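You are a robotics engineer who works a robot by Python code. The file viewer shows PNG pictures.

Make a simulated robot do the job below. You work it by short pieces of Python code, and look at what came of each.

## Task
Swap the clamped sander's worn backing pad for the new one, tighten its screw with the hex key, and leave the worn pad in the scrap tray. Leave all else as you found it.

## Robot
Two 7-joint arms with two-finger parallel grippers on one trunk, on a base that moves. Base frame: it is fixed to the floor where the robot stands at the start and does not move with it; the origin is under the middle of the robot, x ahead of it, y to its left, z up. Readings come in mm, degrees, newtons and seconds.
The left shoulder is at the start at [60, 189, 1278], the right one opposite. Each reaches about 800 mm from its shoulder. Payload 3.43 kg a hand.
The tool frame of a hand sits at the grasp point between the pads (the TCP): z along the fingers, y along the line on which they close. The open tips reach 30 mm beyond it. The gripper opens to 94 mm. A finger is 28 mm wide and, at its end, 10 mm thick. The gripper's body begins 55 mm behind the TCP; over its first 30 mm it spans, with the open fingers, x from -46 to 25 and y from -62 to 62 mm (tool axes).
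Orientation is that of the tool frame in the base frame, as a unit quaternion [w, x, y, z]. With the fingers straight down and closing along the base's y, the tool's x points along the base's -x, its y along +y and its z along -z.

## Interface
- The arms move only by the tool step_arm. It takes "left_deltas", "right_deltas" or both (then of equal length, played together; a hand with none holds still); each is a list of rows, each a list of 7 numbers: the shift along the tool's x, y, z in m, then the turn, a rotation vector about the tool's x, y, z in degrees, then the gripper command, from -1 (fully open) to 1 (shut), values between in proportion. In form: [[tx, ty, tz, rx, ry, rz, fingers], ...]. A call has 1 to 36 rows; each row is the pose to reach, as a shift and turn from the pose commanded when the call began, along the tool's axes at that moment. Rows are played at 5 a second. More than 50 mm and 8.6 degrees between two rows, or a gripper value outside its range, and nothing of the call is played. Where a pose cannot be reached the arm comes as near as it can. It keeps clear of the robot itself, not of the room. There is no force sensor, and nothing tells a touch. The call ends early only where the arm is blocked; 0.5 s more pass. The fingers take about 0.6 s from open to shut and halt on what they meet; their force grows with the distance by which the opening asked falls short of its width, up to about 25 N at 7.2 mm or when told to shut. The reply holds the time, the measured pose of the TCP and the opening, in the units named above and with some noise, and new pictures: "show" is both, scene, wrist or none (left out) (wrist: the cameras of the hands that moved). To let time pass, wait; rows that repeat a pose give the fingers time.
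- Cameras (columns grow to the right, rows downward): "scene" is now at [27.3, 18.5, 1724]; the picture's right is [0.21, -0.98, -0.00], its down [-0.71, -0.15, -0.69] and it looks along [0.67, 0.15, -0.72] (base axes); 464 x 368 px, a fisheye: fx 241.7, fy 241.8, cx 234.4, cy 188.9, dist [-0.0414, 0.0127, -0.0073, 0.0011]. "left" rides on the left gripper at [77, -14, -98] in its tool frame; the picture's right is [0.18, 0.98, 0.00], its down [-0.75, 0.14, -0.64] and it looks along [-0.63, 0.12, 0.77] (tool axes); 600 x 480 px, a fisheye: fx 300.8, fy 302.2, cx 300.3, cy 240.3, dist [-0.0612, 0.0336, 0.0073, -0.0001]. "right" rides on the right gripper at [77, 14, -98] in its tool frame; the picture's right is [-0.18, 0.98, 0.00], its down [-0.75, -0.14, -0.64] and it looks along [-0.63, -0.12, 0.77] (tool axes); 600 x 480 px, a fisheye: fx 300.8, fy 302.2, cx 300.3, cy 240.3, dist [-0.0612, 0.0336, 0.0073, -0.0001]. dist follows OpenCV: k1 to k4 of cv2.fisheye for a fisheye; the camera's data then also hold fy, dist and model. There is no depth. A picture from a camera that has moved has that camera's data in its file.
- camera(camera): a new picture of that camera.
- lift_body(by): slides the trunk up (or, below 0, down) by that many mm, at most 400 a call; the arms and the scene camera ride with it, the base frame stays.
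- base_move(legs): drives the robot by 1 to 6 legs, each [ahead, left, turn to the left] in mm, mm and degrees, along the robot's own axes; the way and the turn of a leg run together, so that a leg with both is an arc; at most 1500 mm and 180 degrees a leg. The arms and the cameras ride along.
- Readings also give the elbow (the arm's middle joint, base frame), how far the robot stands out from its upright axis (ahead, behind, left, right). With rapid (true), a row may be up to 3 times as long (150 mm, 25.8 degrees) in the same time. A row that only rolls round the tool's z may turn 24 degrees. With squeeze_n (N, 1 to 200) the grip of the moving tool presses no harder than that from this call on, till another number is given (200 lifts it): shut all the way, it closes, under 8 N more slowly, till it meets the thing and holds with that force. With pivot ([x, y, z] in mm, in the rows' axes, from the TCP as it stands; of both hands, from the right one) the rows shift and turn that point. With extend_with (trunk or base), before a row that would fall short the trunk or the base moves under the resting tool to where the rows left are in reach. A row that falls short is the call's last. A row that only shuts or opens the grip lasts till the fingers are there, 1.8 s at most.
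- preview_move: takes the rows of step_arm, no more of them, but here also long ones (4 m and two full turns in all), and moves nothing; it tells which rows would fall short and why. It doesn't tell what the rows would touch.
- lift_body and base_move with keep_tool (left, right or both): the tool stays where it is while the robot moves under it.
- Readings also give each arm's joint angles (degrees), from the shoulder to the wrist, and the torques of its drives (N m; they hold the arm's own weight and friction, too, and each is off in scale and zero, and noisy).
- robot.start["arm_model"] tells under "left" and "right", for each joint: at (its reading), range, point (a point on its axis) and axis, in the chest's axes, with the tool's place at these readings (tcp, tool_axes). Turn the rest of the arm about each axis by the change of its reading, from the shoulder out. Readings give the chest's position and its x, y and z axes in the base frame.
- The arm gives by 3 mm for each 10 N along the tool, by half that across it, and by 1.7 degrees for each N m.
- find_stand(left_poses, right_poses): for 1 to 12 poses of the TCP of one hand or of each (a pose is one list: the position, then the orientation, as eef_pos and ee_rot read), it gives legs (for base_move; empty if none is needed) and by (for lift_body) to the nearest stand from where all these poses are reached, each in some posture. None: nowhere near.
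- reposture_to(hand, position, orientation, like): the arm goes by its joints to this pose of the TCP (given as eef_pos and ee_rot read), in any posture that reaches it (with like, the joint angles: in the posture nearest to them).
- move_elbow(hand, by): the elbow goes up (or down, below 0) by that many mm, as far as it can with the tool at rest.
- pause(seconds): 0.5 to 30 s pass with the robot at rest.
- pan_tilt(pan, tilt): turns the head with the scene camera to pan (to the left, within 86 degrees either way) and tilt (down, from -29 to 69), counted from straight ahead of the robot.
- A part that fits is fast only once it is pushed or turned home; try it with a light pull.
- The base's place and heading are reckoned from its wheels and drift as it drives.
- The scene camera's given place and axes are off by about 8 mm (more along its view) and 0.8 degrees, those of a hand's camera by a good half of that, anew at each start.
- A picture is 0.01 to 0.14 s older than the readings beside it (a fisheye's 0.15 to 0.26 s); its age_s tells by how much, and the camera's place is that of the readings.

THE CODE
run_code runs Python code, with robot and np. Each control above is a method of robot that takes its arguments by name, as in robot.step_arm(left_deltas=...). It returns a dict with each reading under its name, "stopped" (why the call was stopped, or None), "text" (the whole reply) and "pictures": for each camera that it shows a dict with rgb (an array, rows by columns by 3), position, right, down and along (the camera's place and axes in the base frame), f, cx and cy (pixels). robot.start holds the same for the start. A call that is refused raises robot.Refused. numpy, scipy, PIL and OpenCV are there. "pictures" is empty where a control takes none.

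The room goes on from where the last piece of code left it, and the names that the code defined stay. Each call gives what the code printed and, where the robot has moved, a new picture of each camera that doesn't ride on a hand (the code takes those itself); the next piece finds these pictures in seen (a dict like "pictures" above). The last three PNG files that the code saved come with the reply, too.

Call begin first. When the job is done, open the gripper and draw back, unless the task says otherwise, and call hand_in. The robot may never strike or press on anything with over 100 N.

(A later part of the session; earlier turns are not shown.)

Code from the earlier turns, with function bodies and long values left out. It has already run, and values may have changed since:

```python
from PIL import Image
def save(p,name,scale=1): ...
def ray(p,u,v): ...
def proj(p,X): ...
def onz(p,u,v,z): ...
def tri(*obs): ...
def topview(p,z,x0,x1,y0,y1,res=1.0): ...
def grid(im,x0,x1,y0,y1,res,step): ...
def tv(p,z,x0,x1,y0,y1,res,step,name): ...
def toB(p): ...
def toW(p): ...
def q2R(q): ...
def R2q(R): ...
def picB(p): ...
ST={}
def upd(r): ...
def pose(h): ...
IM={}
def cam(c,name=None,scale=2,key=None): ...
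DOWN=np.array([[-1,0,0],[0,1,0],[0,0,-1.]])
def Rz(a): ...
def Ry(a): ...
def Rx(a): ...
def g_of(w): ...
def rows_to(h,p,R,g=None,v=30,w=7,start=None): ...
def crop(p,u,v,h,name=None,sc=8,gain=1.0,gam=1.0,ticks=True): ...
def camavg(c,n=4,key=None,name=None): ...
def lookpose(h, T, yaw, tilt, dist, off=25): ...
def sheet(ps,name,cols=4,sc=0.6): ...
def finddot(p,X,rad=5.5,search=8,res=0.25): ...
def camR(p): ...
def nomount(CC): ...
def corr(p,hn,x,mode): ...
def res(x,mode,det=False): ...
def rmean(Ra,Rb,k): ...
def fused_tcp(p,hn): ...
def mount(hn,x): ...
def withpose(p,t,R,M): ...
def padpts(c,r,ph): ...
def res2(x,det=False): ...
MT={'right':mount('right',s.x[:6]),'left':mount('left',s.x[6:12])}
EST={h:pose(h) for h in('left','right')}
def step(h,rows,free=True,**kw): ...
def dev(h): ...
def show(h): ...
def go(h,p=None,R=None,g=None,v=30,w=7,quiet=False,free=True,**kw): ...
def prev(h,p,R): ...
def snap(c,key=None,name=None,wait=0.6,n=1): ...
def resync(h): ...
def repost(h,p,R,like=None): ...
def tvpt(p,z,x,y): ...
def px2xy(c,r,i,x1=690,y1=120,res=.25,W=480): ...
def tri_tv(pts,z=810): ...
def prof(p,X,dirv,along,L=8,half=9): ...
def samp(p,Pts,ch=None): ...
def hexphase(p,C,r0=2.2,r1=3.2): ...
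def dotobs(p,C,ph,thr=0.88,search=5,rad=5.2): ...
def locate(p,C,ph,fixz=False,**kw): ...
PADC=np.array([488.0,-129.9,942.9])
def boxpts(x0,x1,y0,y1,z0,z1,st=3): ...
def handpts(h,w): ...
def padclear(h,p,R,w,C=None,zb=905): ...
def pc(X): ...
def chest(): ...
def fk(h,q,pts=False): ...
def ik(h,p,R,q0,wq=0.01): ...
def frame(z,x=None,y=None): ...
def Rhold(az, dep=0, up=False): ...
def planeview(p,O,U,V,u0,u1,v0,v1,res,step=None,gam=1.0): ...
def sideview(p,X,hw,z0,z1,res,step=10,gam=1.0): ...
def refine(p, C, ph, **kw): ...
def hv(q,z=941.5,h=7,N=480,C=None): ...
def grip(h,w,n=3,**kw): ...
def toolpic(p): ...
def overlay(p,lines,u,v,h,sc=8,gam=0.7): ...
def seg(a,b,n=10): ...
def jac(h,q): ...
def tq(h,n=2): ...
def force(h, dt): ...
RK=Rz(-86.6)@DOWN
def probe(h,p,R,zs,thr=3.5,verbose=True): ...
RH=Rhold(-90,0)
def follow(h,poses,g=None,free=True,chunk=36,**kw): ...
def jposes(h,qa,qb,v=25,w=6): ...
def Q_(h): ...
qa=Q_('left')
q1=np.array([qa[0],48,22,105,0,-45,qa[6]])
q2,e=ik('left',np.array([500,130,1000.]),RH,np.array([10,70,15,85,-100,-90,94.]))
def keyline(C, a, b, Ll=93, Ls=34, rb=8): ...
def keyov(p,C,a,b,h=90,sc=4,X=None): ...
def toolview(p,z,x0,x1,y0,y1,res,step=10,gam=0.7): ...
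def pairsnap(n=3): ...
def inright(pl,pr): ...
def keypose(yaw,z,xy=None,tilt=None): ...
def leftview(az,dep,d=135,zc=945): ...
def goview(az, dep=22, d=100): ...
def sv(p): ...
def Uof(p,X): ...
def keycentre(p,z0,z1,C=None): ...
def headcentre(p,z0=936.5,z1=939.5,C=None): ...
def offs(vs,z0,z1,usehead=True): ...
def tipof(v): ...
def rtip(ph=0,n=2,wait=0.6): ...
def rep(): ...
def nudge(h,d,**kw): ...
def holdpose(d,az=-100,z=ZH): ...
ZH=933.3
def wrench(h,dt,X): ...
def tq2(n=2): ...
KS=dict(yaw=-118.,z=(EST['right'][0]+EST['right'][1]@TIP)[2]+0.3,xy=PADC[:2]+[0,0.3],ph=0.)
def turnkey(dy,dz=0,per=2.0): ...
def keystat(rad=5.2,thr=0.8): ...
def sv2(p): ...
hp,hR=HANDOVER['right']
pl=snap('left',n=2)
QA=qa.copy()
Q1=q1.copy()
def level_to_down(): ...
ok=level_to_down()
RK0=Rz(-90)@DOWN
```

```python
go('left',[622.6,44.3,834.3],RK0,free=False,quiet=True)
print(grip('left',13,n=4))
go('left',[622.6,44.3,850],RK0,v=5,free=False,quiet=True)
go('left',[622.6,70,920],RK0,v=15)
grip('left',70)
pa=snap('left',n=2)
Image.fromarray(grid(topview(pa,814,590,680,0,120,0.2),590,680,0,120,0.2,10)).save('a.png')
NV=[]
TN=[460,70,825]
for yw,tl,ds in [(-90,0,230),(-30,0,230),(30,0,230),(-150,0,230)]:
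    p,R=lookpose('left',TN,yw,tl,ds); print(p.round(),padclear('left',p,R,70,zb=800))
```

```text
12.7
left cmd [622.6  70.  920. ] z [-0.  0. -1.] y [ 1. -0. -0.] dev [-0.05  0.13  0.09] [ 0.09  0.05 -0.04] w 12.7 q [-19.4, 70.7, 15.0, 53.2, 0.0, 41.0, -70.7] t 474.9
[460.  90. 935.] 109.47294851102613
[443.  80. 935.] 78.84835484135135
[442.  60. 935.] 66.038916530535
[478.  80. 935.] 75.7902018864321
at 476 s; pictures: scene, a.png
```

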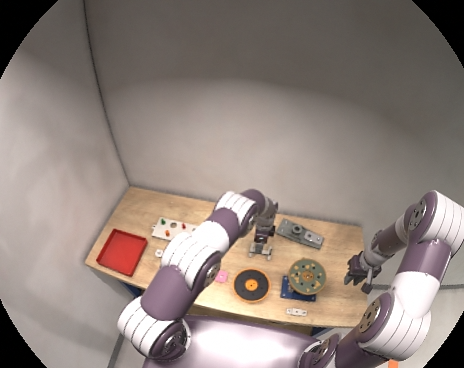

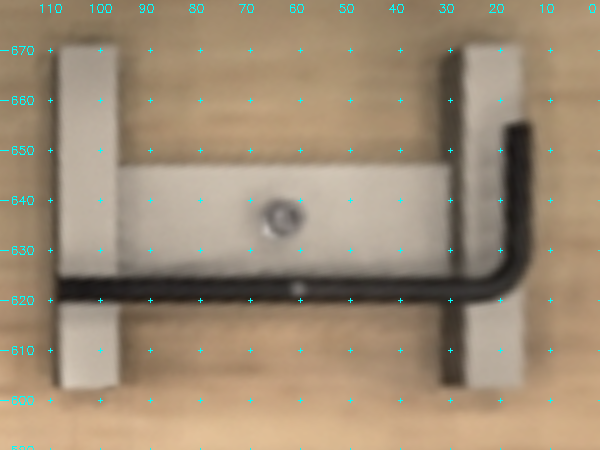

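```python
for yw,tl,ds in [(-150,0,230),(-90,0,230),(-30,0,230),(30,0,230)]:
    p,R=lookpose('left',TN,yw,tl,ds); r=go('left',p,R,quiet=True); NV.append(snap('left',n=2))
go('left',[470,230,960],Rz(-90)@DOWN,quiet=True); NV.append(snap('left',n=2))
go('left',[470,500,1000],Rz(90)@DOWN if 0 else Rz(0)@DOWN); TV=[snap('left',n=2)]
go('left',[480,640,1000],DOWN); TV.append(snap('left',n=2))
sheet([grid(topview(p,828,370,550,-20,160,0.4),370,550,-20,160,0.4,20) for p in NV],'a.png',3,1.0)
sheet([grid(topview(p,850,320,620,540,840,0.5),320,620,540,840,0.5,50) for p in TV],'b.png',2,1.0)
save(NV[-1],'c.png',2)
```

```text
left cmd [470.1 500.  999.8] z [ 0. -0. -1.] y [-0.  1. -0.] dev [ 0.5  -0.12 -1.05] [-0.15 -0.17  0.03] w 70.1 q [37.7, 40.4, 27.9, 83.3, 0.6, 28.3, -38.4] t 495.8
left cmd [480.2 639.8 999.8] z [-0. -0. -1.] y [-0.001  1.    -0.   ] dev [ 1.47 -1.54 -1.23] [-0.1   0.02  0.25] w 70.1 q [49.0, 61.7, 14.1, 56.2, 0.1, 48.0, -49.2] t 498.0
at 499 s; pictures: scene, a.png, b.png, c.png
```

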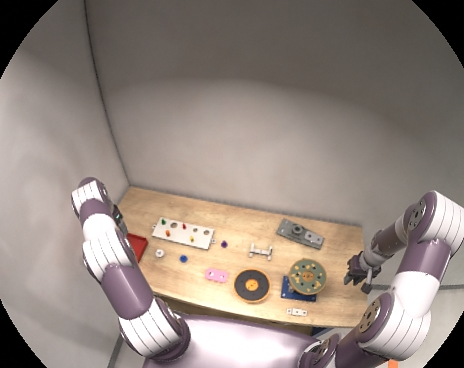

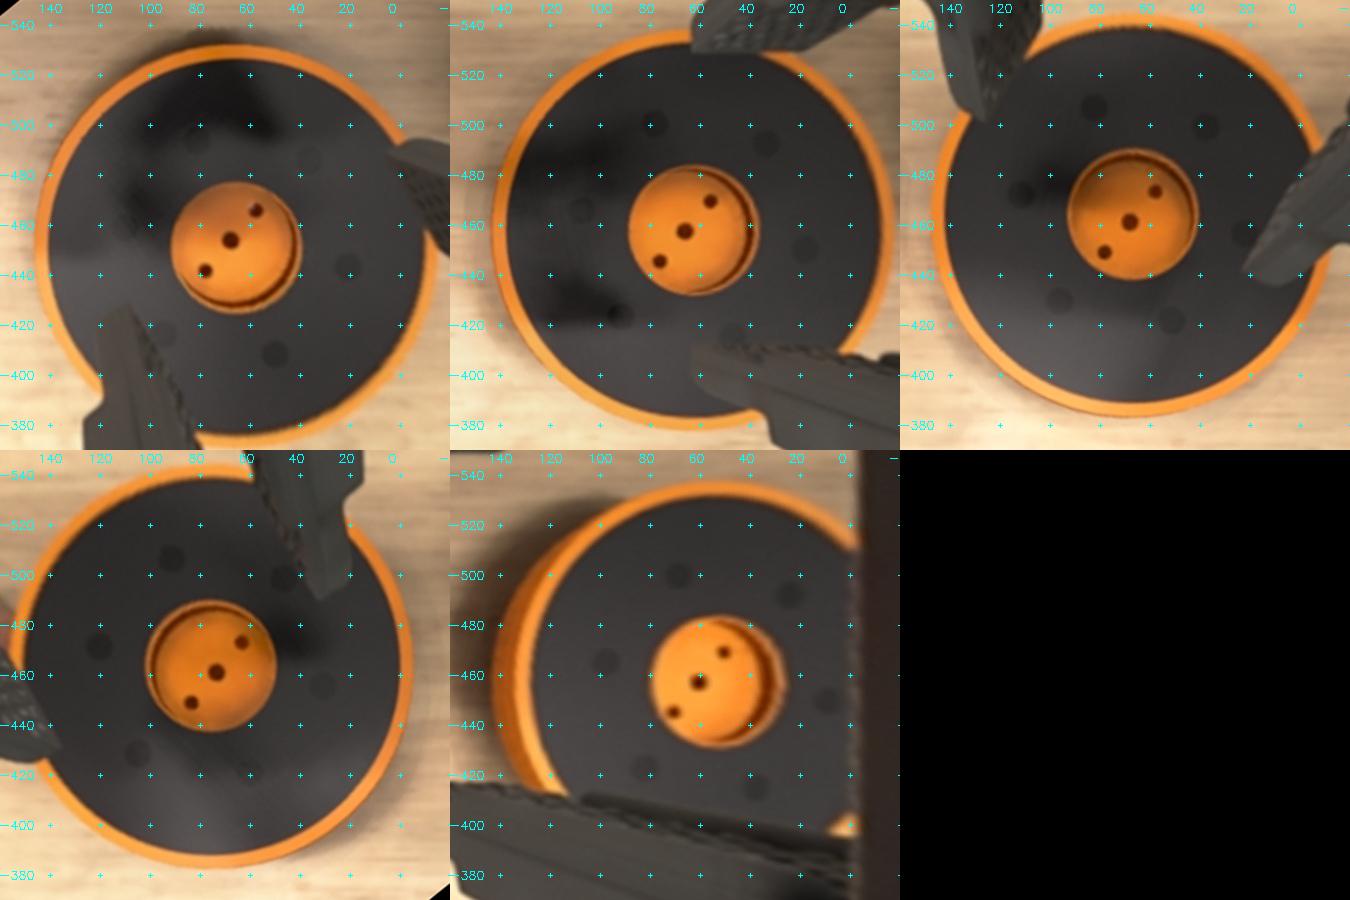

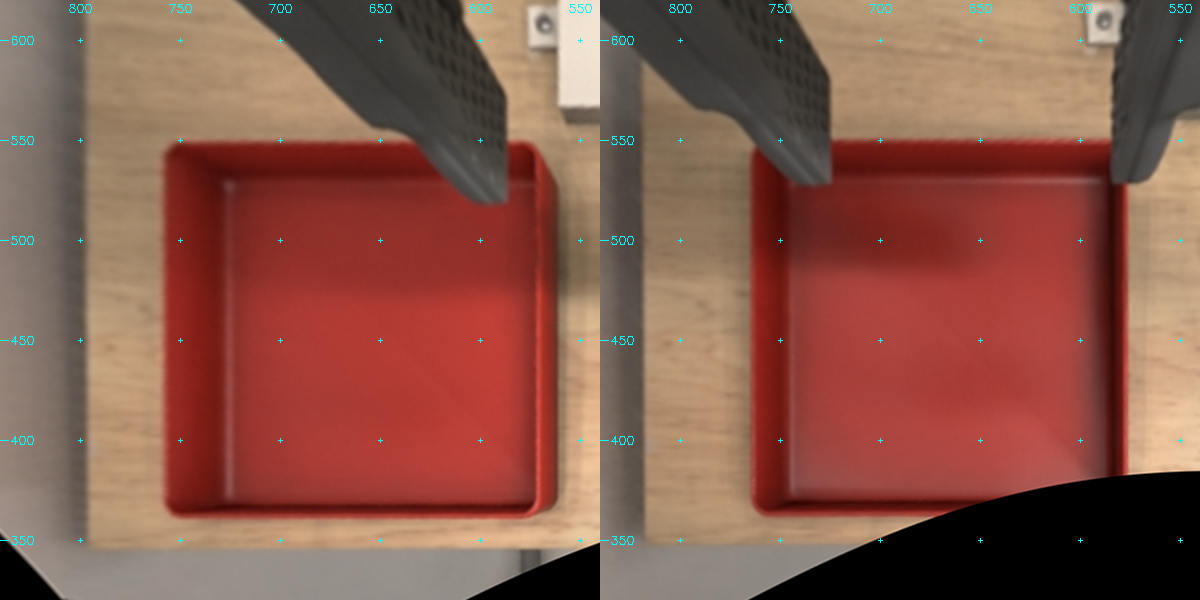

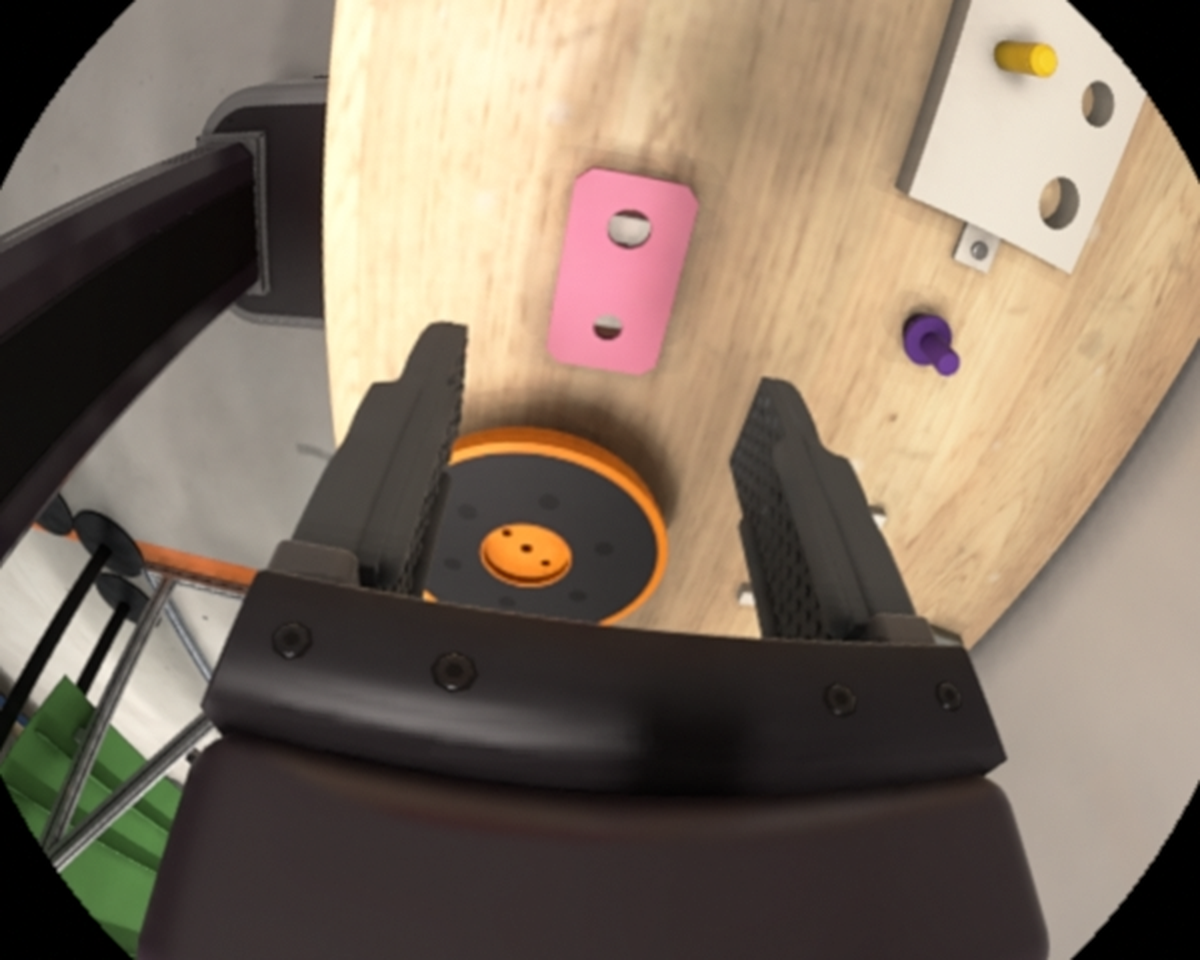

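```python
go('left',[520,130,1040],DOWN,quiet=True)
grip('left',36)
def to_level():
    R=Rhold(-90,10); p=np.array([488,110,1030]); q,e=ik('left',p,R,np.array([-10,80,15,75,-77,-89,94.])); repost('left',p,R,like=q)
to_level()
def take_hold(z=ZH,az=-100):
    go('left',*holdpose(165,az,z=960),quiet=True); go('left',*holdpose(125,az,z=z),quiet=True,v=12)
    go('left',*holdpose(110,az,z=z),v=8,quiet=True); a=tq('left',2)
    go('left',*holdpose(82,az,z=z),v=6,free=False); b=tq('left',3); print('advance',force('left',b-a).round(1))
    print(grip('left',0,n=5)); c=tq('left',3); print('close',(c-b).round(2),force('left',c-b).round(1)); return c
TL0=take_hold()
grip('right',13.5)
go('right',[488,-130,1030],Rz(-80)@DOWN,quiet=True)
go('right',[488,-130,985],Rz(-160)@DOWN)
v=snap('right',n=3); x,n,e=locate(v,PADC,KS['ph']); print(x,n,e)
Image.fromarray(np.hstack([grid(topview(v,941.5,458,518,-160,-100,0.1),458,518,-160,-100,0.1,10),crop(v,290,140,75,None,4)])).save('a.png')
```

```text
left cmd [ 488.  110. 1030.] z [ 0.    -0.985 -0.174] y [-0.     0.174 -0.985] dev [ 1.09  1.18 -0.  ] [-0.06 -0.1   0.32] w 36.0 q [11.5, 63.5, 20.9, 91.4, -102.0, -81.0, 93.8] t 507.0
left cmd [502.2 -49.1 933.3] z [-0.174 -0.985  0.   ] y [ 0.  0. -1.] dev [-0.03 -0.58 -0.1 ] [-0.1  -0.05 -0.06] w 36.0 q [-12.3, 97.0, 10.1, 55.9, -88.0, -89.5, 106.8] t 512.4
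advance [-0.1  0.3 -0.1]
15.9
close [-0.05  0.1  -0.15  0.07 -0.02 -0.06  0.02] [ 0.1  0.  -0.1]
right cmd [ 488.1 -130.1  985. ] z [-0.  0. -1.] y [ 0.342 -0.94  -0.   ] dev [ 0.71 -0.51 -0.09] [ 0.11  0.09 -0.04] w 14.1 q [-0.9, 32.2, 36.4, 95.9, 0.5, 15.5, 160.7] t 522.3
[ 488.20192814 -129.58789007  943.56352467   -0.07291754] 3 0.040621219255053215
at 523 s; pictures: scene, a.png
```

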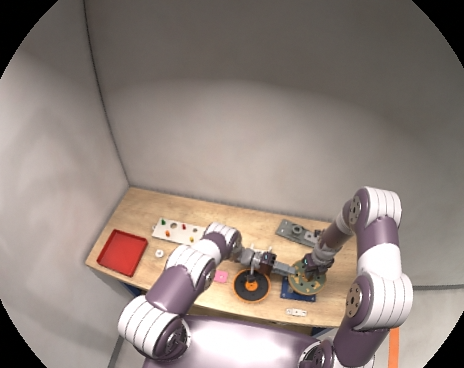

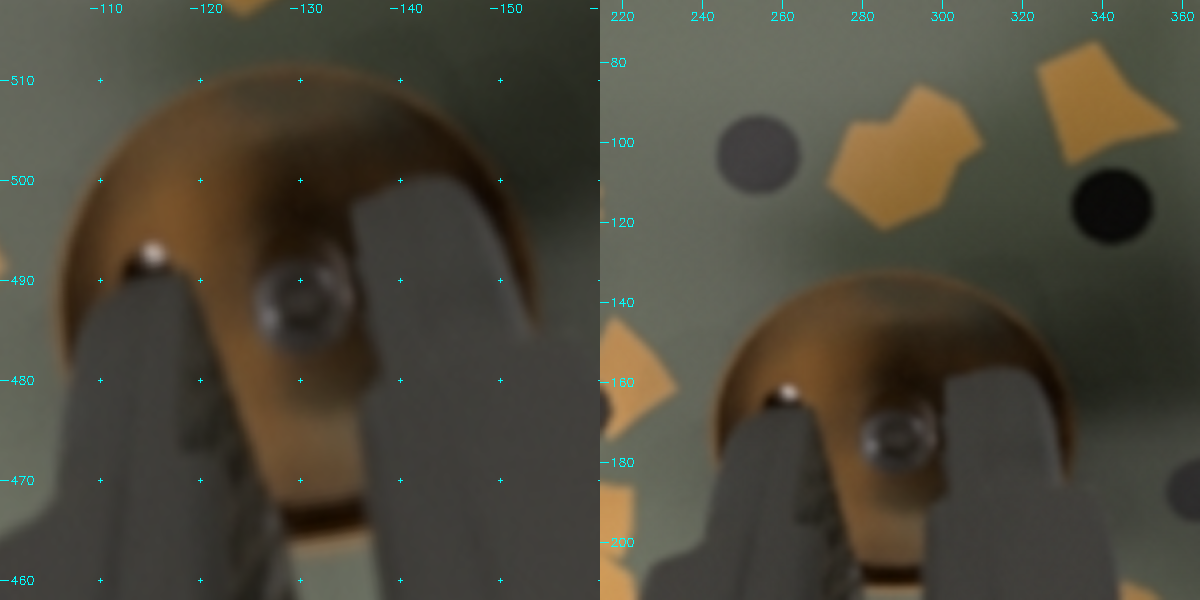

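```python
SXY=np.array([488.0,-129.9])
o=probe('right',SXY,Rz(-160)@DOWN,np.arange(974,960,-1.),thr=2.5)
v=refine(snap('right',n=2),PADC,0,thr=0.8); print(v['fit'],v['T'][0].round(2))
pl=snap('left',wait=0,n=2); Image.fromarray(np.hstack([sideview(pl,PADC,40,925,1005,0.16,10,0.7),crop(v,290,170,62,None,4.033,gam=0.6)[:500,:500]])).save('a.png')
```

```text
974.0 [ 0.83 -0.02 -0.8 ] [-0.15 -0.21  0.04  0.14  0.01 -0.    0.01] [ 0.5 -0.4 -0.9]
973.0 [-0.82  0.3  -0.3 ] [-0.05  0.06  0.1  -0.08  0.01  0.01  0.02] [-0.1 -0.1  0.4]
972.0 [-0.49  0.69 -0.6 ] [-0.03 -0.04 -0.04  0.02 -0.01  0.01  0.02] [ 0.1 -0.1 -0.2]
971.0 [ 0.63  0.66 -1.2 ] [0.08 0.05 0.08 0.09 0.03 0.02 0.01] [ 0.2  0.2 -0. ]
970.0 [ 0.02 -0.04 -0.7 ] [ 0.04 -0.    0.01  0.01  0.01  0.01  0.02] [ 0.   0.1 -0. ]
969.0 [0.61 0.21 0.5 ] [-0.07  0.04  0.01 -0.04  0.    0.03  0.04] [-0.1 -0.2  0.1]
968.0 [ 0.22 -1.16 -0.8 ] [0.16 0.   0.13 0.07 0.03 0.01 0.01] [ 0.2  0.4 -0.1]
967.0 [-0.42  0.2  -0.2 ] [-0.12 -0.01 -0.13  0.01  0.01  0.01  0.02] [-0.  -0.4 -0.1]
966.0 [-0.25 -0.34 -0.1 ] [-0.01 -0.14  0.05  0.12  0.02  0.    0.01] [ 0.4 -0.  -0.6]
965.0 [-0.18 -0.84  0.5 ] [ 0.52  0.08  0.3   0.34  0.01 -0.04  0.01] [ 0.6  1.5 -0.2]
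964.0 [-0.31 -0.66  1.4 ] [-0.43  1.89  1.41  0.2   0.06 -0.1   0.  ] [-0.6 -1.3  6.2]
(4, array([-0.13,  0.63, -0.51, -0.04,  0.01, -0.04]), 0.07201082540049723) [ 487.95 -131.07  964.69]
at 536 s; pictures: scene, a.png
```

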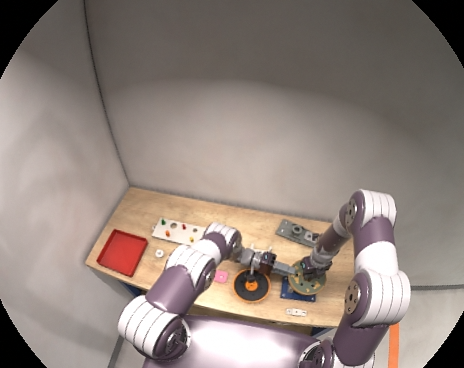

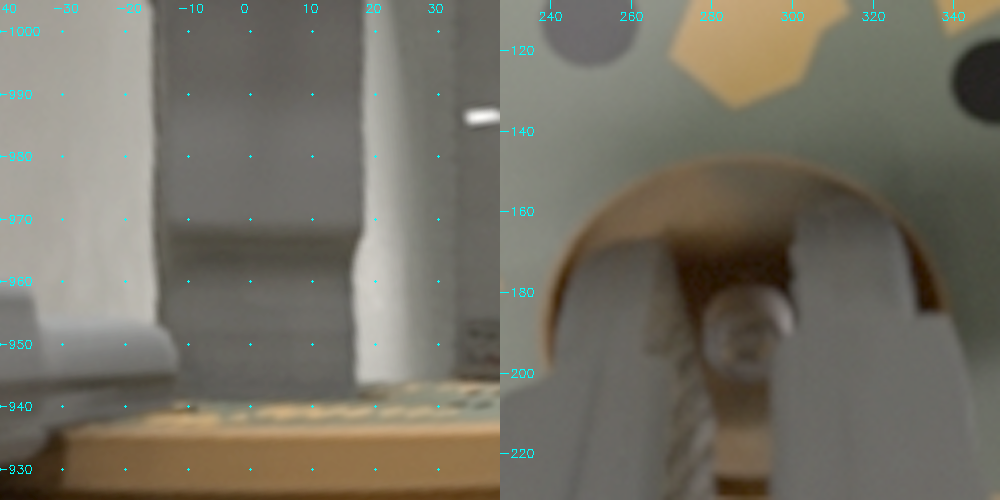

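```python
SXY=np.array([488.0,-129.4]); SP=dict(yaw=-160.,z=966.0)
def spin(dy,dz,per=8.0,**kw):
    n=int(np.ceil(abs(dy)/per)); ys=np.linspace(SP['yaw'],SP['yaw']+dy,n+1)[1:]; zs=np.linspace(SP['z'],SP['z']+dz,n+1)[1:]
    r=follow('right',[(np.array([*SXY,z]),Rz(y)@DOWN) for y,z in zip(ys,zs)],free=False,chunk=20,**kw); SP['yaw']+=dy; SP['z']+=dz; return r
def rstat(tag,t0):
    t=tq('right',2); F,M=wrench('right',t-t0,EST['right'][0]); print(tag,'z %.1f'%SP['z'],'F',force('right',t-t0).round(1),'t7 %.2f'%(t-t0)[6],'w',ST['right_grip_width'],'dev',*dev('right')); return t
go('right',[*SXY,SP['z']],Rz(-160)@DOWN,free=False,quiet=True); tr0=tq('right',3)
print(grip('right',0,n=4)); rstat('closed',tr0)
spin(160,0.44); rstat('mid',tr0)
spin(160,0.44); rstat('end',tr0)
print(grip('right',14,n=3)); rstat('open',tr0)
v=snap('right',n=3); pl=snap('left',wait=0,n=2)
print(locate(v,PADC,0,thr=0.8))
Image.fromarray(np.hstack([sideview(pl,PADC,25,925,975,0.1,5,0.7),crop(v,290,180,50,None,5,gam=0.6)])).save('a.png')
```

```text
8.9
closed z 966.0 F [-0.2 -0.1  0.6] t7 0.01 w 8.9 dev [-0.48 -0.84 -0.4 ] [0.24 0.1  0.21]
mid z 966.4 F [ 0.4 -0.6  0.6] t7 0.01 w 8.3 dev [ 0.11 -0.59 -0.34] [-0.06 -0.22  0.04]
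end z 966.9 F [-1.2  2.9  0.6] t7 0.02 w 8.3 dev [ 0.04  0.13 -0.68] [ 0.42 -0.19  0.18]
13.6
open z 966.9 F [-0.7  0.1  1. ] t7 0.02 w 13.6 dev [ 0.14  0.53 -0.48] [ 0.16 -0.2   0.06]
(array([ 487.68721905, -129.88896562,  942.52260724,   -0.08083401]), 4, 0.5348088932737606)
at 551 s; pictures: scene, a.png
```

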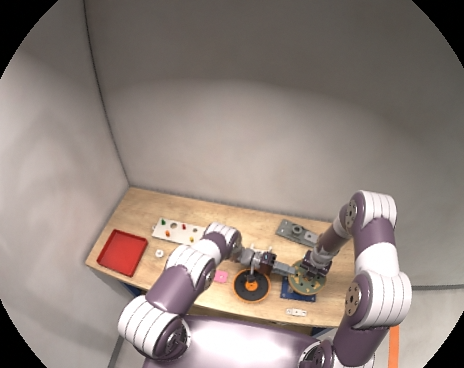

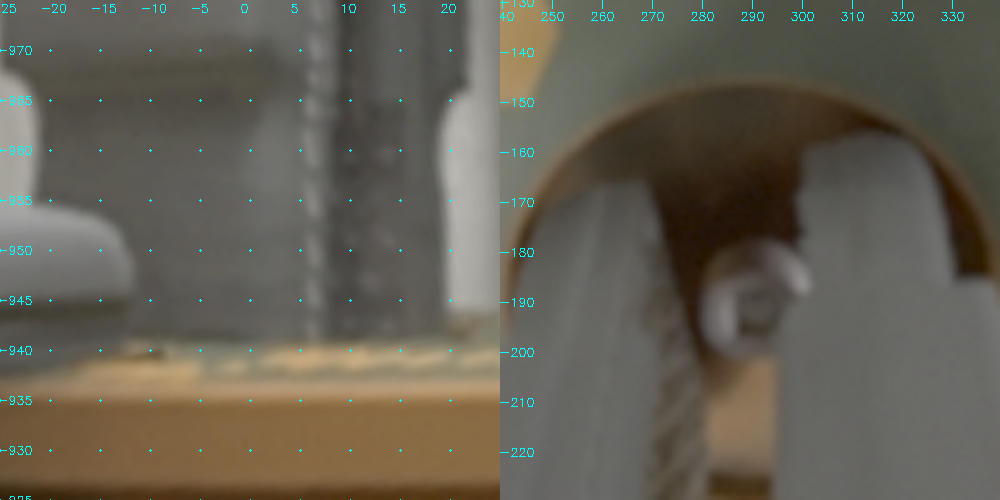

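```python
def rewind(to,z,per=8.0):
    return spin(to-SP['yaw'],z-SP['z'],per)
SV=[]
def gapview():
    pl=snap('left',n=2); return sideview(pl,PADC,14,932,964,0.1,2,0.6)
for k in range(3):
    rewind(100,966.2); SV.append(gapview()); rewind(-160,966.2)
    tr0=tq('right',2); grip('right',0,n=3)
    spin(320,0.89); rstat('end',tr0)
    grip('right',14,n=3)
rewind(100,966.2); SV.append(gapview())
sheet(SV,'a.png',4,1.0)
```

```text
end z 967.1 F [ 0.8 -1.2 -0.4] t7 0.09 w 8.7 dev [ 1.03  0.06 -0.29] [ 0.05  0.1  -0.05]
end z 967.1 F [ 0.5 -2.1  0.2] t7 0.04 w 8.8 dev [ 0.73  0.78 -0.79] [-0.   -0.   -0.05]
end z 967.1 F [ 0.1 -1.5  0.6] t7 0.05 w 8.6 dev [-0.11  1.12 -0.69] [0.2  0.16 0.18]
at 618 s; pictures: scene, a.png
```

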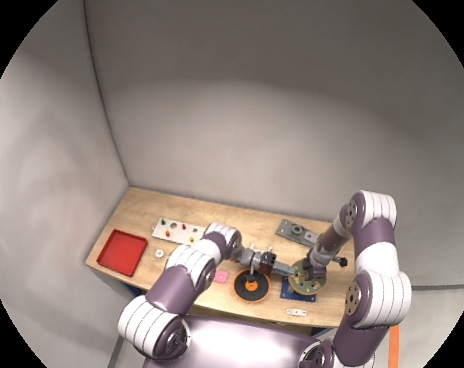

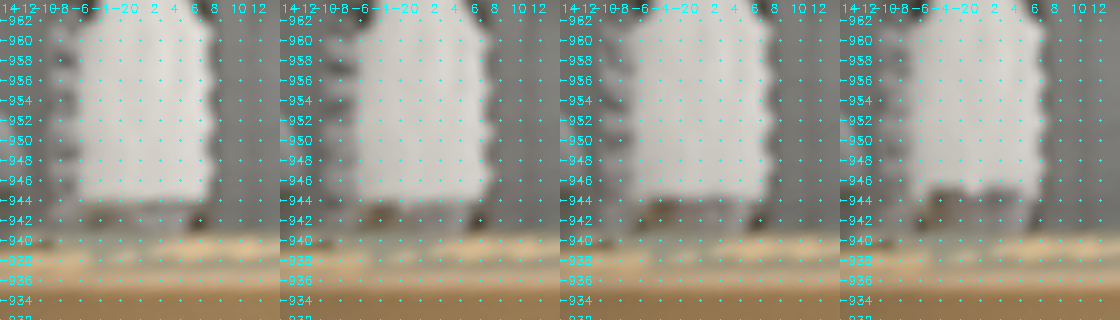

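```python
TURNS=4.0
def pulltest(d=1.5):
    a=tq('right',2); spin(1e-3,d); b=tq('right',2); F=force('right',b-a); return F[2]
SV=[]; free=False
for k in range(5):
    rewind(-160,966.2)
    tr0=tq('right',2); grip('right',0,n=3)
    spin(320,0.89); TURNS+=0.89; rstat('end',tr0)
    f=pulltest(1.5); print('turns',round(TURNS,2),'pull',round(f,1))
    if f>-1.5:
        f2=pulltest(1.5); print('pull2',round(f2,1))
        if f2>-1.5: free=True; break
        spin(1e-3,-1.5)
    spin(1e-3,-1.5)
    grip('right',14,n=3); rewind(100,966.2); SV.append(gapview())
print(free,SP)
if SV: sheet(SV,'a.png',5,1.0)
```

```text
end z 967.1 F [ 1.3 -1.  -0.9] t7 0.00 w 8.6 dev [-1.   -0.33 -0.89] [ 0.01 -0.26 -0.05]
turns 4.89 pull -3.4
end z 967.1 F [-1.1 -0.8  1.6] t7 -0.00 w 9.1 dev [-1.28 -0.64 -1.39] [ 0.31 -0.14 -0.18]
turns 5.78 pull 0.2
pull2 0.5
True {'yaw': 160.002, 'z': 970.09}
at 663 s; pictures: scene, a.png
```

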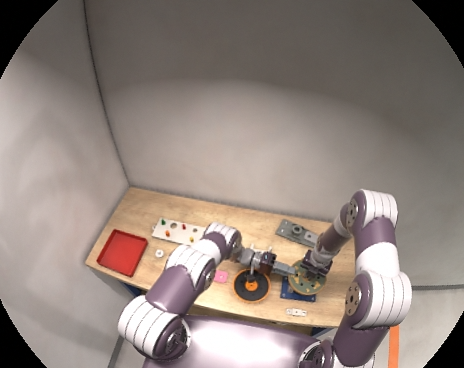

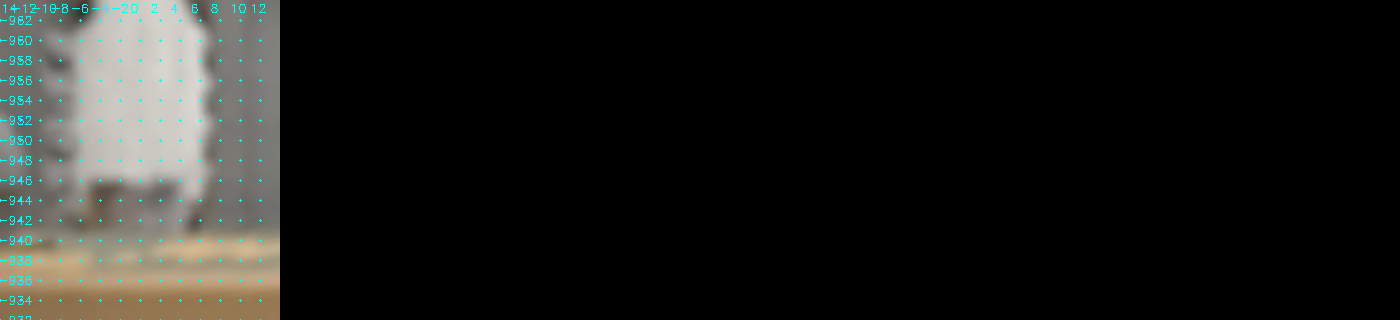

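```python
SCREWFREE=dict(xy=SXY.copy(),z=967.1,yaw=160)
v0=refine(snap('right',n=2),PADC,0,thr=0.8); print(v0['fit'],v0['T'][0].round(2))
tr0=tq('right',2)
for i in range(5):
    spin(1e-3,3); rstat('up',tr0)
spin(1e-3,10)
pl=snap('left',n=3); IM['scr_a']=pl; a=sideview(pl,PADC,20,935,995,0.1,5,0.6)
spin(-58,0); pl=snap('left',n=3); IM['scr_b']=pl; b=sideview(pl,PADC,20,935,995,0.1,5,0.6)
v=snap('right',n=3,wait=0)
Image.fromarray(np.hstack([a,b,crop(v,290,160,60,None,5,gam=0.6)])).save('a.png'); show('right')
```

```text
(4, array([ 0.12, -0.05,  0.71, -0.05,  0.1 , -0.11]), 0.42865934721264654) [ 487.7  -130.7   970.02]
up z 973.1 F [ 0.3  1.2 -0.7] t7 -0.02 w 9.1 dev [ 0.2   0.84 -0.79] [ 0.31 -0.14 -0.18]
up z 976.1 F [-0.6 -0.1  0.6] t7 -0.00 w 9.1 dev [-0.36  0.23 -1.59] [ 0.31 -0.14 -0.18]
up z 979.1 F [-0.2 -0.2 -0.1] t7 0.01 w 9.1 dev [-0.09  0.09 -0.19] [ 0.31 -0.14 -0.18]
up z 982.1 F [-0.7  0.1  0.8] t7 -0.01 w 9.1 dev [ 0.42 -0.64 -0.59] [ 0.31 -0.14 -0.18]
up z 985.1 F [-0.4 -0.2  0.8] t7 0.02 w 9.1 dev [ 1.75 -1.35 -1.99] [ 0.31 -0.14 -0.18]
right cmd [ 488.  -129.4  995.1] z [-0. -0. -1.] y [-0.978 -0.208 -0.   ] dev [0.03 1.16 0.31] [0.09 0.07 0.25] w 9.1 q [-1.2, 30.0, 37.1, 96.2, 0.3, 16.6, -101.2] t 673.1
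at 673 s; pictures: scene, a.png
```

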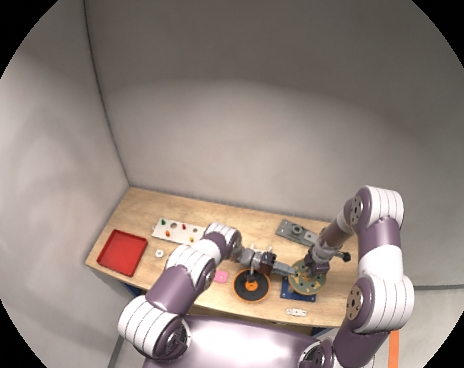

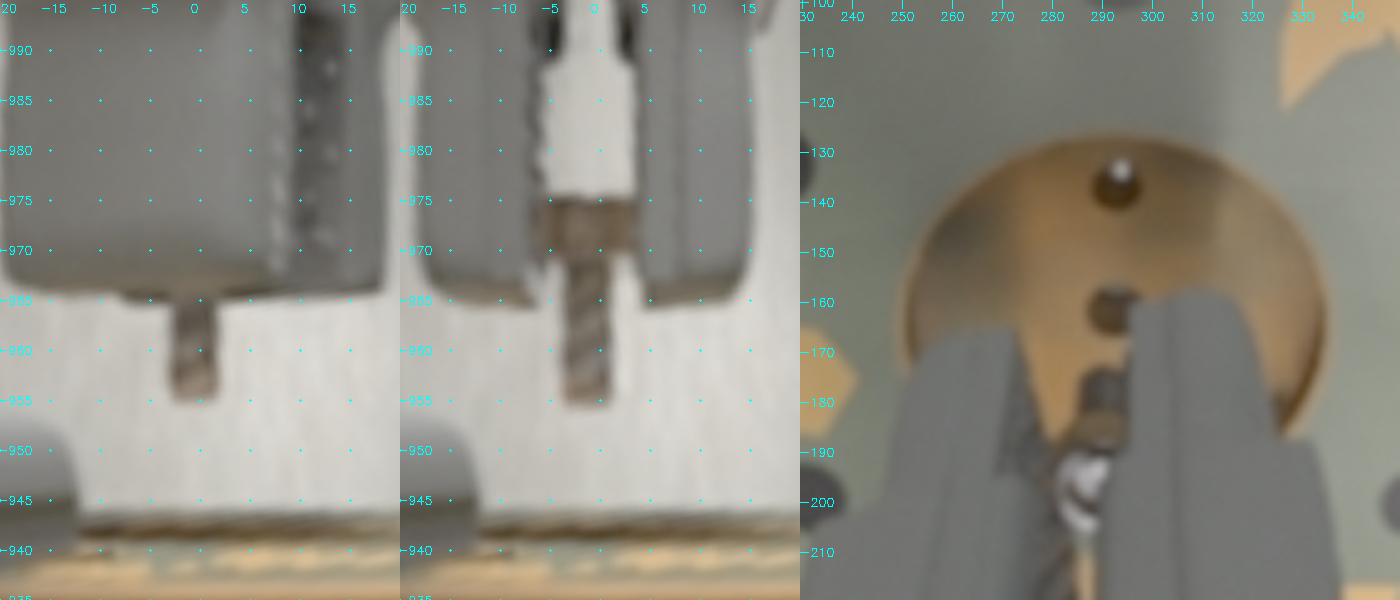

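```python
go('right',[488,-129.4,1030],None,v=12,quiet=True)
go('right',[470,-330,1030],Rz(90)@DOWN,v=20)
grip('left',36)
go('left',*holdpose(150,z=ZH),v=12,free=False,quiet=True)
go('left',[500,110,1030],Rhold(-90,10),quiet=True)
repost('left',[520,130,1040],DOWN,like=[-16,35,20,97,0,29,16])
grip('left',66)
RP=Rz(90)@DOWN
def padgrasp(C,az,z): 
    return np.array([C[0]+47*np.cos(np.radians(az)),C[1]+47*np.sin(np.radians(az)),z]),Rz(az-90)@DOWN
go('left',*padgrasp(PADC,180,1030),quiet=True)
go('left',*padgrasp(PADC,180,985),v=12)
v=snap('left',n=3); print(locate(v,PADC,0)); save(v,'a.png',2); save(snap('right',wait=0),'b.png',2)
```

```text
right cmd [ 470.3 -330.  1029.9] z [ 0.  0. -1.] y [-1.  0. -0.] dev [ 1.97  0.26 -0.79] [ 0.19 -0.12 -0.04] w 9.1 q [30.3, 29.5, 32.3, 92.4, 0.5, 25.6, -120.5] t 677.4
left cmd [ 520.  130. 1040.] z [ 0.  0. -1.] y [0. 1. 0.] dev [ 0.68 -1.38  1.2 ] [ 0.17 -0.28  0.04] w 35.7 q [-16.2, 35.0, 20.7, 96.8, -0.2, 27.2, 16.2] t 684.0
left cmd [ 441.  -130.   984.9] z [-0.001  0.001 -1.   ] y [-1.     0.     0.001] dev [-0.13 -0.54 -0.44] [ 0.34  0.21 -0.04] w 65.6 q [-50.6, 55.4, 15.3, 73.1, -0.1, 36.3, 140.5] t 689.2
(array([ 488.04298799, -128.42702733,  942.11436273,   -0.35473291]), 4, 0.061677813221662)
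at 690 s; pictures: scene, a.png, b.png
```

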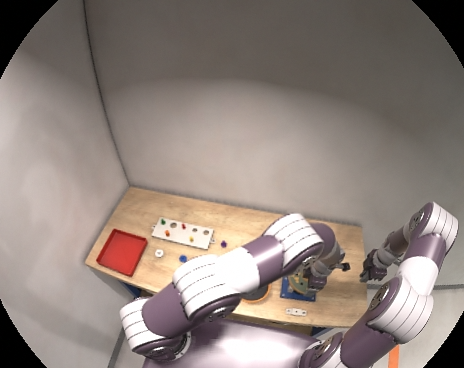

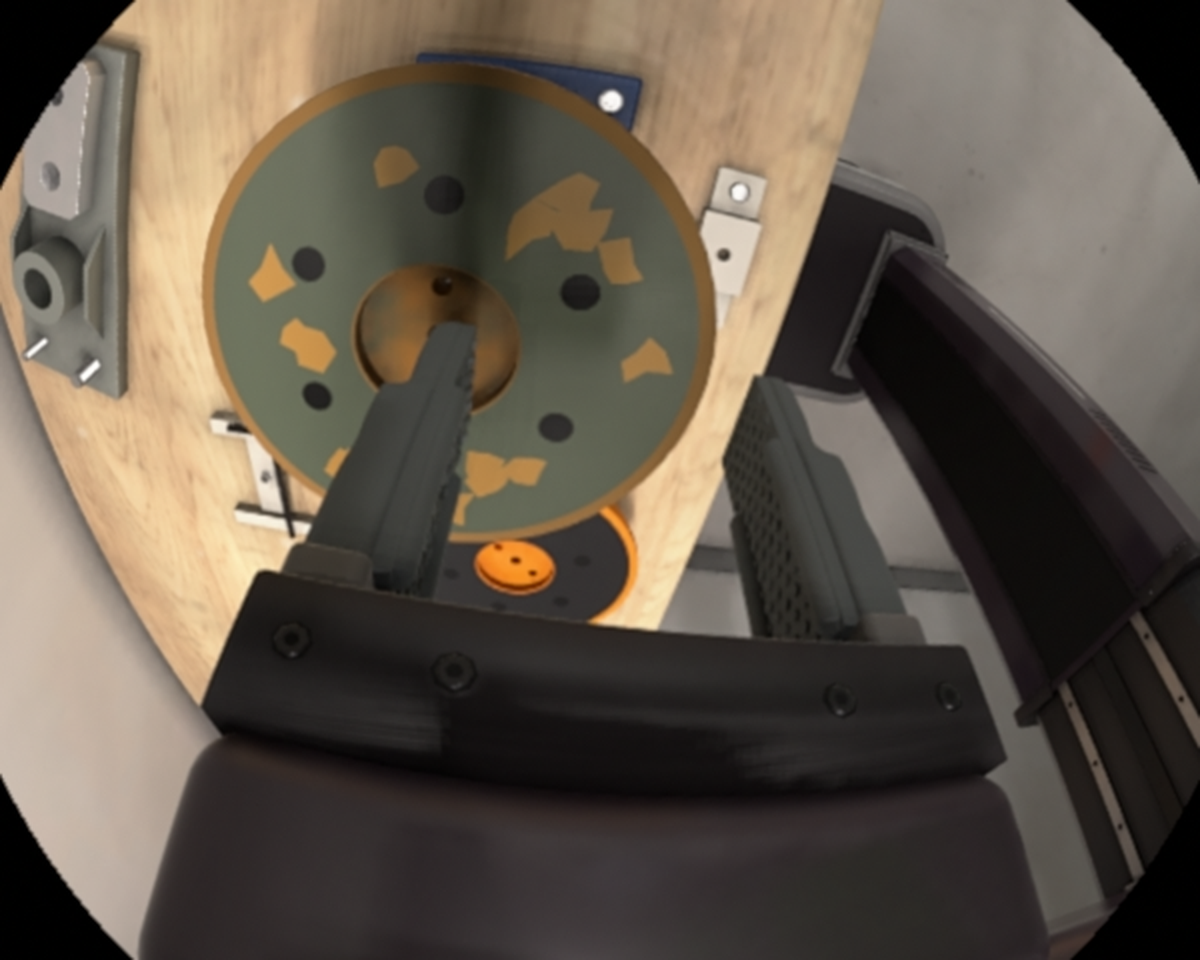

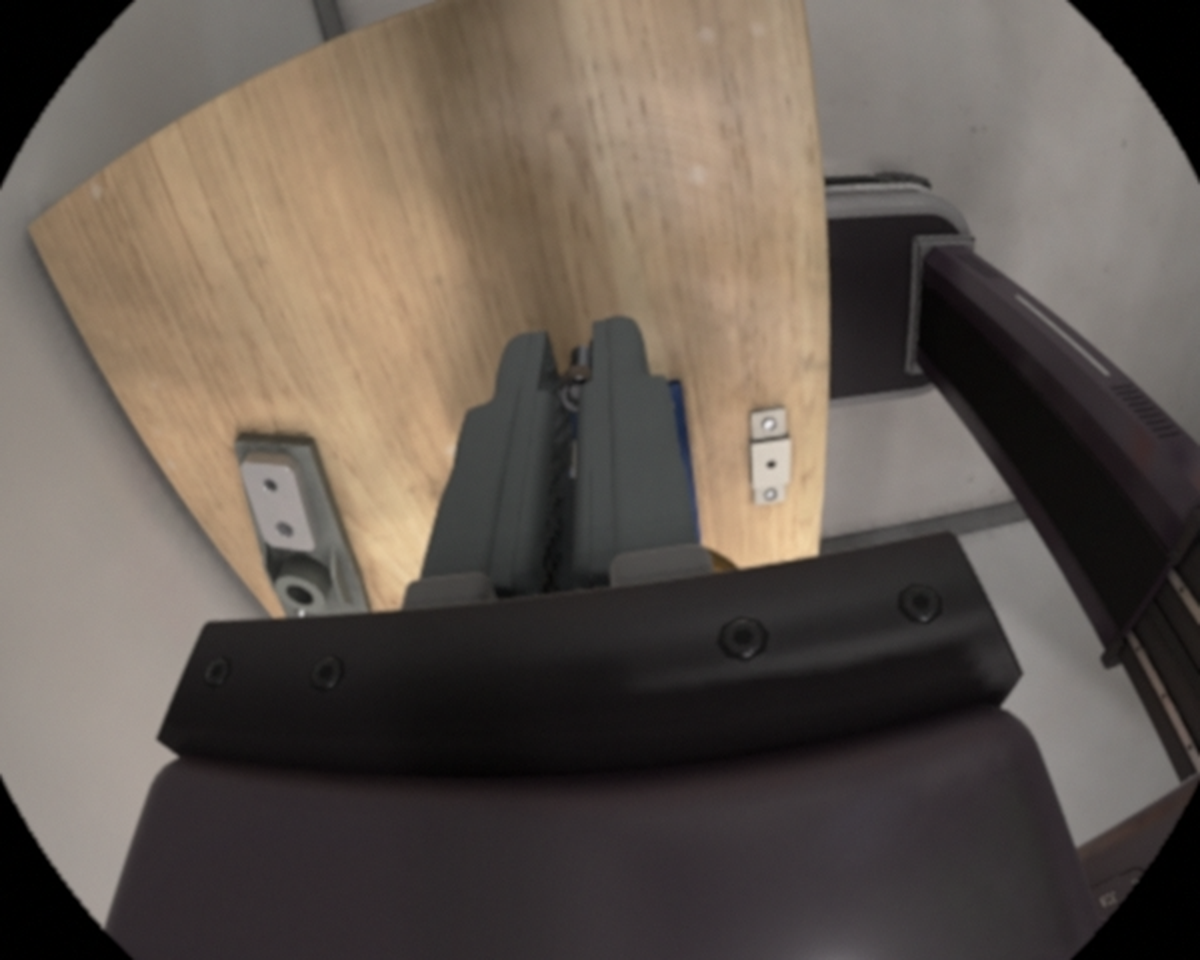

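```python
CL=np.array([488.0,-128.5])
p,R=padgrasp(CL,180,975)
o=probe('left',p,R,np.arange(970,958,-1.),thr=2.5)
v=snap('left',n=3); print(locate(withpose(v,*v['cmd'],MT['left']),PADC,0),locate(v,PADC,0))
```

```text
970.0 [-0.77 -0.43 -0.4 ] [ 0.01 -0.17  0.11  0.03 -0.02 -0.01  0.01] [ 0.2 -0.2 -0.4]
969.0 [ 0.28  0.48 -0.9 ] [-0.15  0.17  0.16  0.18 -0.02 -0.   -0.03] [0.4 0.  0.2]
968.0 [0.37 0.43 0.1 ] [-0.    0.18  0.13 -0.12 -0.05  0.02 -0.01] [-0.2  0.2  0.6]
967.0 [ 1.11 -0.31  0.2 ] [-0.11 -0.07  0.28 -0.07 -0.05 -0.02  0.01] [0.2 0.1 0.1]
966.0 [-1.02 -1.32 -0.1 ] [-0.19  0.19  0.08  0.08 -0.01 -0.02  0.01] [0.2 0.3 0.4]
965.0 [-0.31  0.    0.2 ] [ 0.07  0.1   0.34  0.26 -0.05  0.01 -0.01] [ 0.2 -0.6 -0. ]
964.0 [-0.45 -0.04  1.1 ] [-0.63  1.4   0.9  -0.04  0.06 -0.15 -0.05] [0.1 1.9 3.9]
(array([ 488.61186977, -129.1901842 ,  941.44047314,    0.00122224]), 4, 0.18779037875302818) (array([ 488.10141366, -129.44705503,  942.69316622,   -0.01179335]), 4, 0.16604320851676602)
at 700 s; pictures: scene
```

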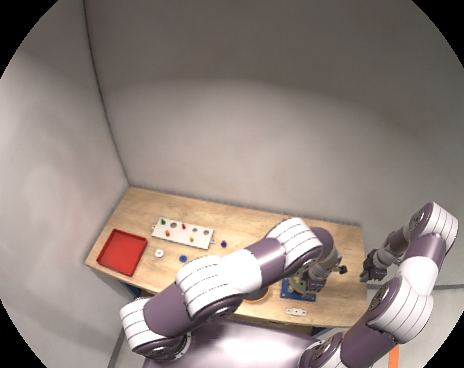

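```python
CL=np.array([488.5,-129.1])
go('left',*padgrasp(CL,180,965.6),free=False,quiet=True); a=tq('left',3)
print(grip('left',0,n=5)); b=tq('left',3); print('close',force('left',b-a).round(1),(b-a).round(2))
IM['worn_seated']=snap('left',n=3)
for z in (967,969,972,976,982):
    go('left',*padgrasp(CL,180,z),v=1.5,free=False,quiet=True); b=tq('left',2); print(z,force('left',b-a).round(1),(b-a).round(2),ST['left_grip_width'])
    if force('left',b-a)[2]<-10: break
v=snap('left',n=3); IM['worn_held']=v
sheet([crop(p,250,170,150,None,2) for p in(IM['worn_seated'],v)],'a.png',2,1.0)
print(locate(v,PADC+[0,0,16],0))
```

```text
55.9
close [ 0.2  0.2 -0.2] [-0.11 -0.03 -0.19  0.03  0.02  0.   -0.01]
967 [-1.3  0.4 -0.4] [ 0.33 -0.5  -0.67 -0.64 -0.1  -0.06 -0.02] 55.9
969 [-0.2  0.  -0.9] [ 0.04 -0.39 -0.47 -0.17 -0.01  0.02 -0.03] 55.9
972 [-0.   0.2 -0.6] [-0.07 -0.31 -0.39 -0.17 -0.04  0.01  0.04] 55.9
976 [-0.3 -0.1 -0.9] [ 0.14 -0.38 -0.59 -0.13 -0.04 -0.02 -0.01] 55.9
982 [-0.3  0.1 -1. ] [ 0.05 -0.52 -0.46 -0.32 -0.01  0.01  0.02] 55.9
(array([ 488.37112613, -130.03582354,  959.36546721,    0.18546672]), 4, 0.1314872485444516)
at 712 s; pictures: scene, a.png
```

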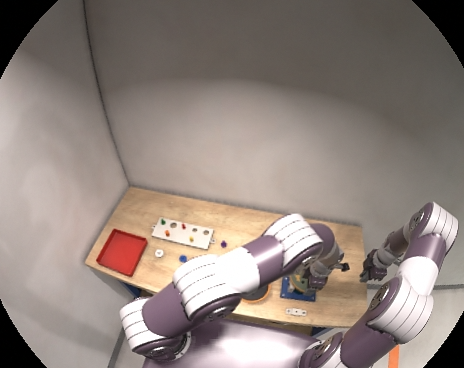

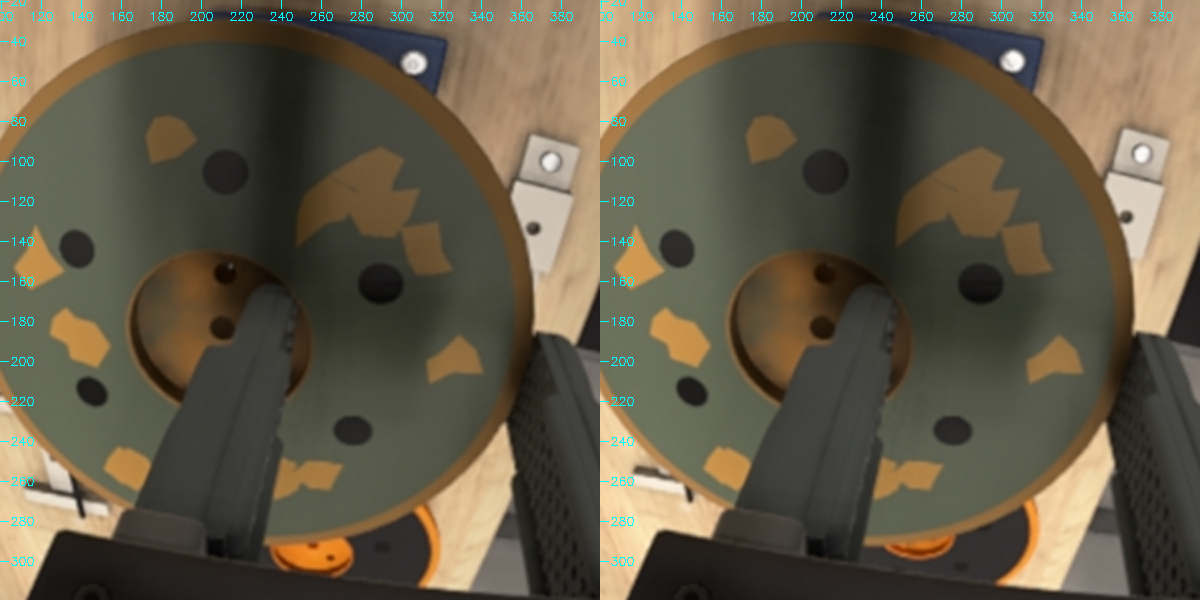

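```python
def tvp(p,z,c,r,x1,y1,res): return tvpt(p,z,x1-r*res,y1-c*res)
print('rim far-left',tri(tvp(TV[0],850,167,146,620,840,.5),tvp(TV[1],850,755-600,146,620,840,.5)))
print('rim near-left',tri(tvp(TV[0],850,168,513,620,840,.5),tvp(TV[1],850,756-600,512,620,840,.5)))
print('floor far-left',tri(tvp(TV[0],850,229,186,620,840,.5),tvp(TV[1],850,792-600,180,620,840,.5)))
sheet([grid(topview(p,838,320,620,540,840,0.5),320,620,540,840,0.5,20) for p in TV],'b.png',2,1.0)
go('left',[441.5,-129,1000],RP,v=10,quiet=True)
go('left',[500,100,1000],RP,v=20,quiet=True)
go('left',[490,400,990],RP,v=20,quiet=True)
go('left',[415,670,960],RP,v=20)
v=snap('left',n=2); save(v,'a.png',2)
```

```text
rim far-left (array([554. , 769.2, 838.5]), [0.2, 0.2])
rim near-left (array([362.2, 768.4, 838.7]), [0.0, 0.0])
floor far-left (array([548.4, 762.5, 812.5]), [0.8, 0.8])
left cmd [415.1 669.9 959.8] z [-0. -0. -1.] y [-1. -0.  0.] dev [ 0.55 -0.58 -1.05] [-0.05  0.09  0.04] w 55.9 q [56.7, 64.9, 13.3, 60.1, -0.1, 41.6, 33.2] t 723.1
at 724 s; pictures: scene, b.png, a.png
```

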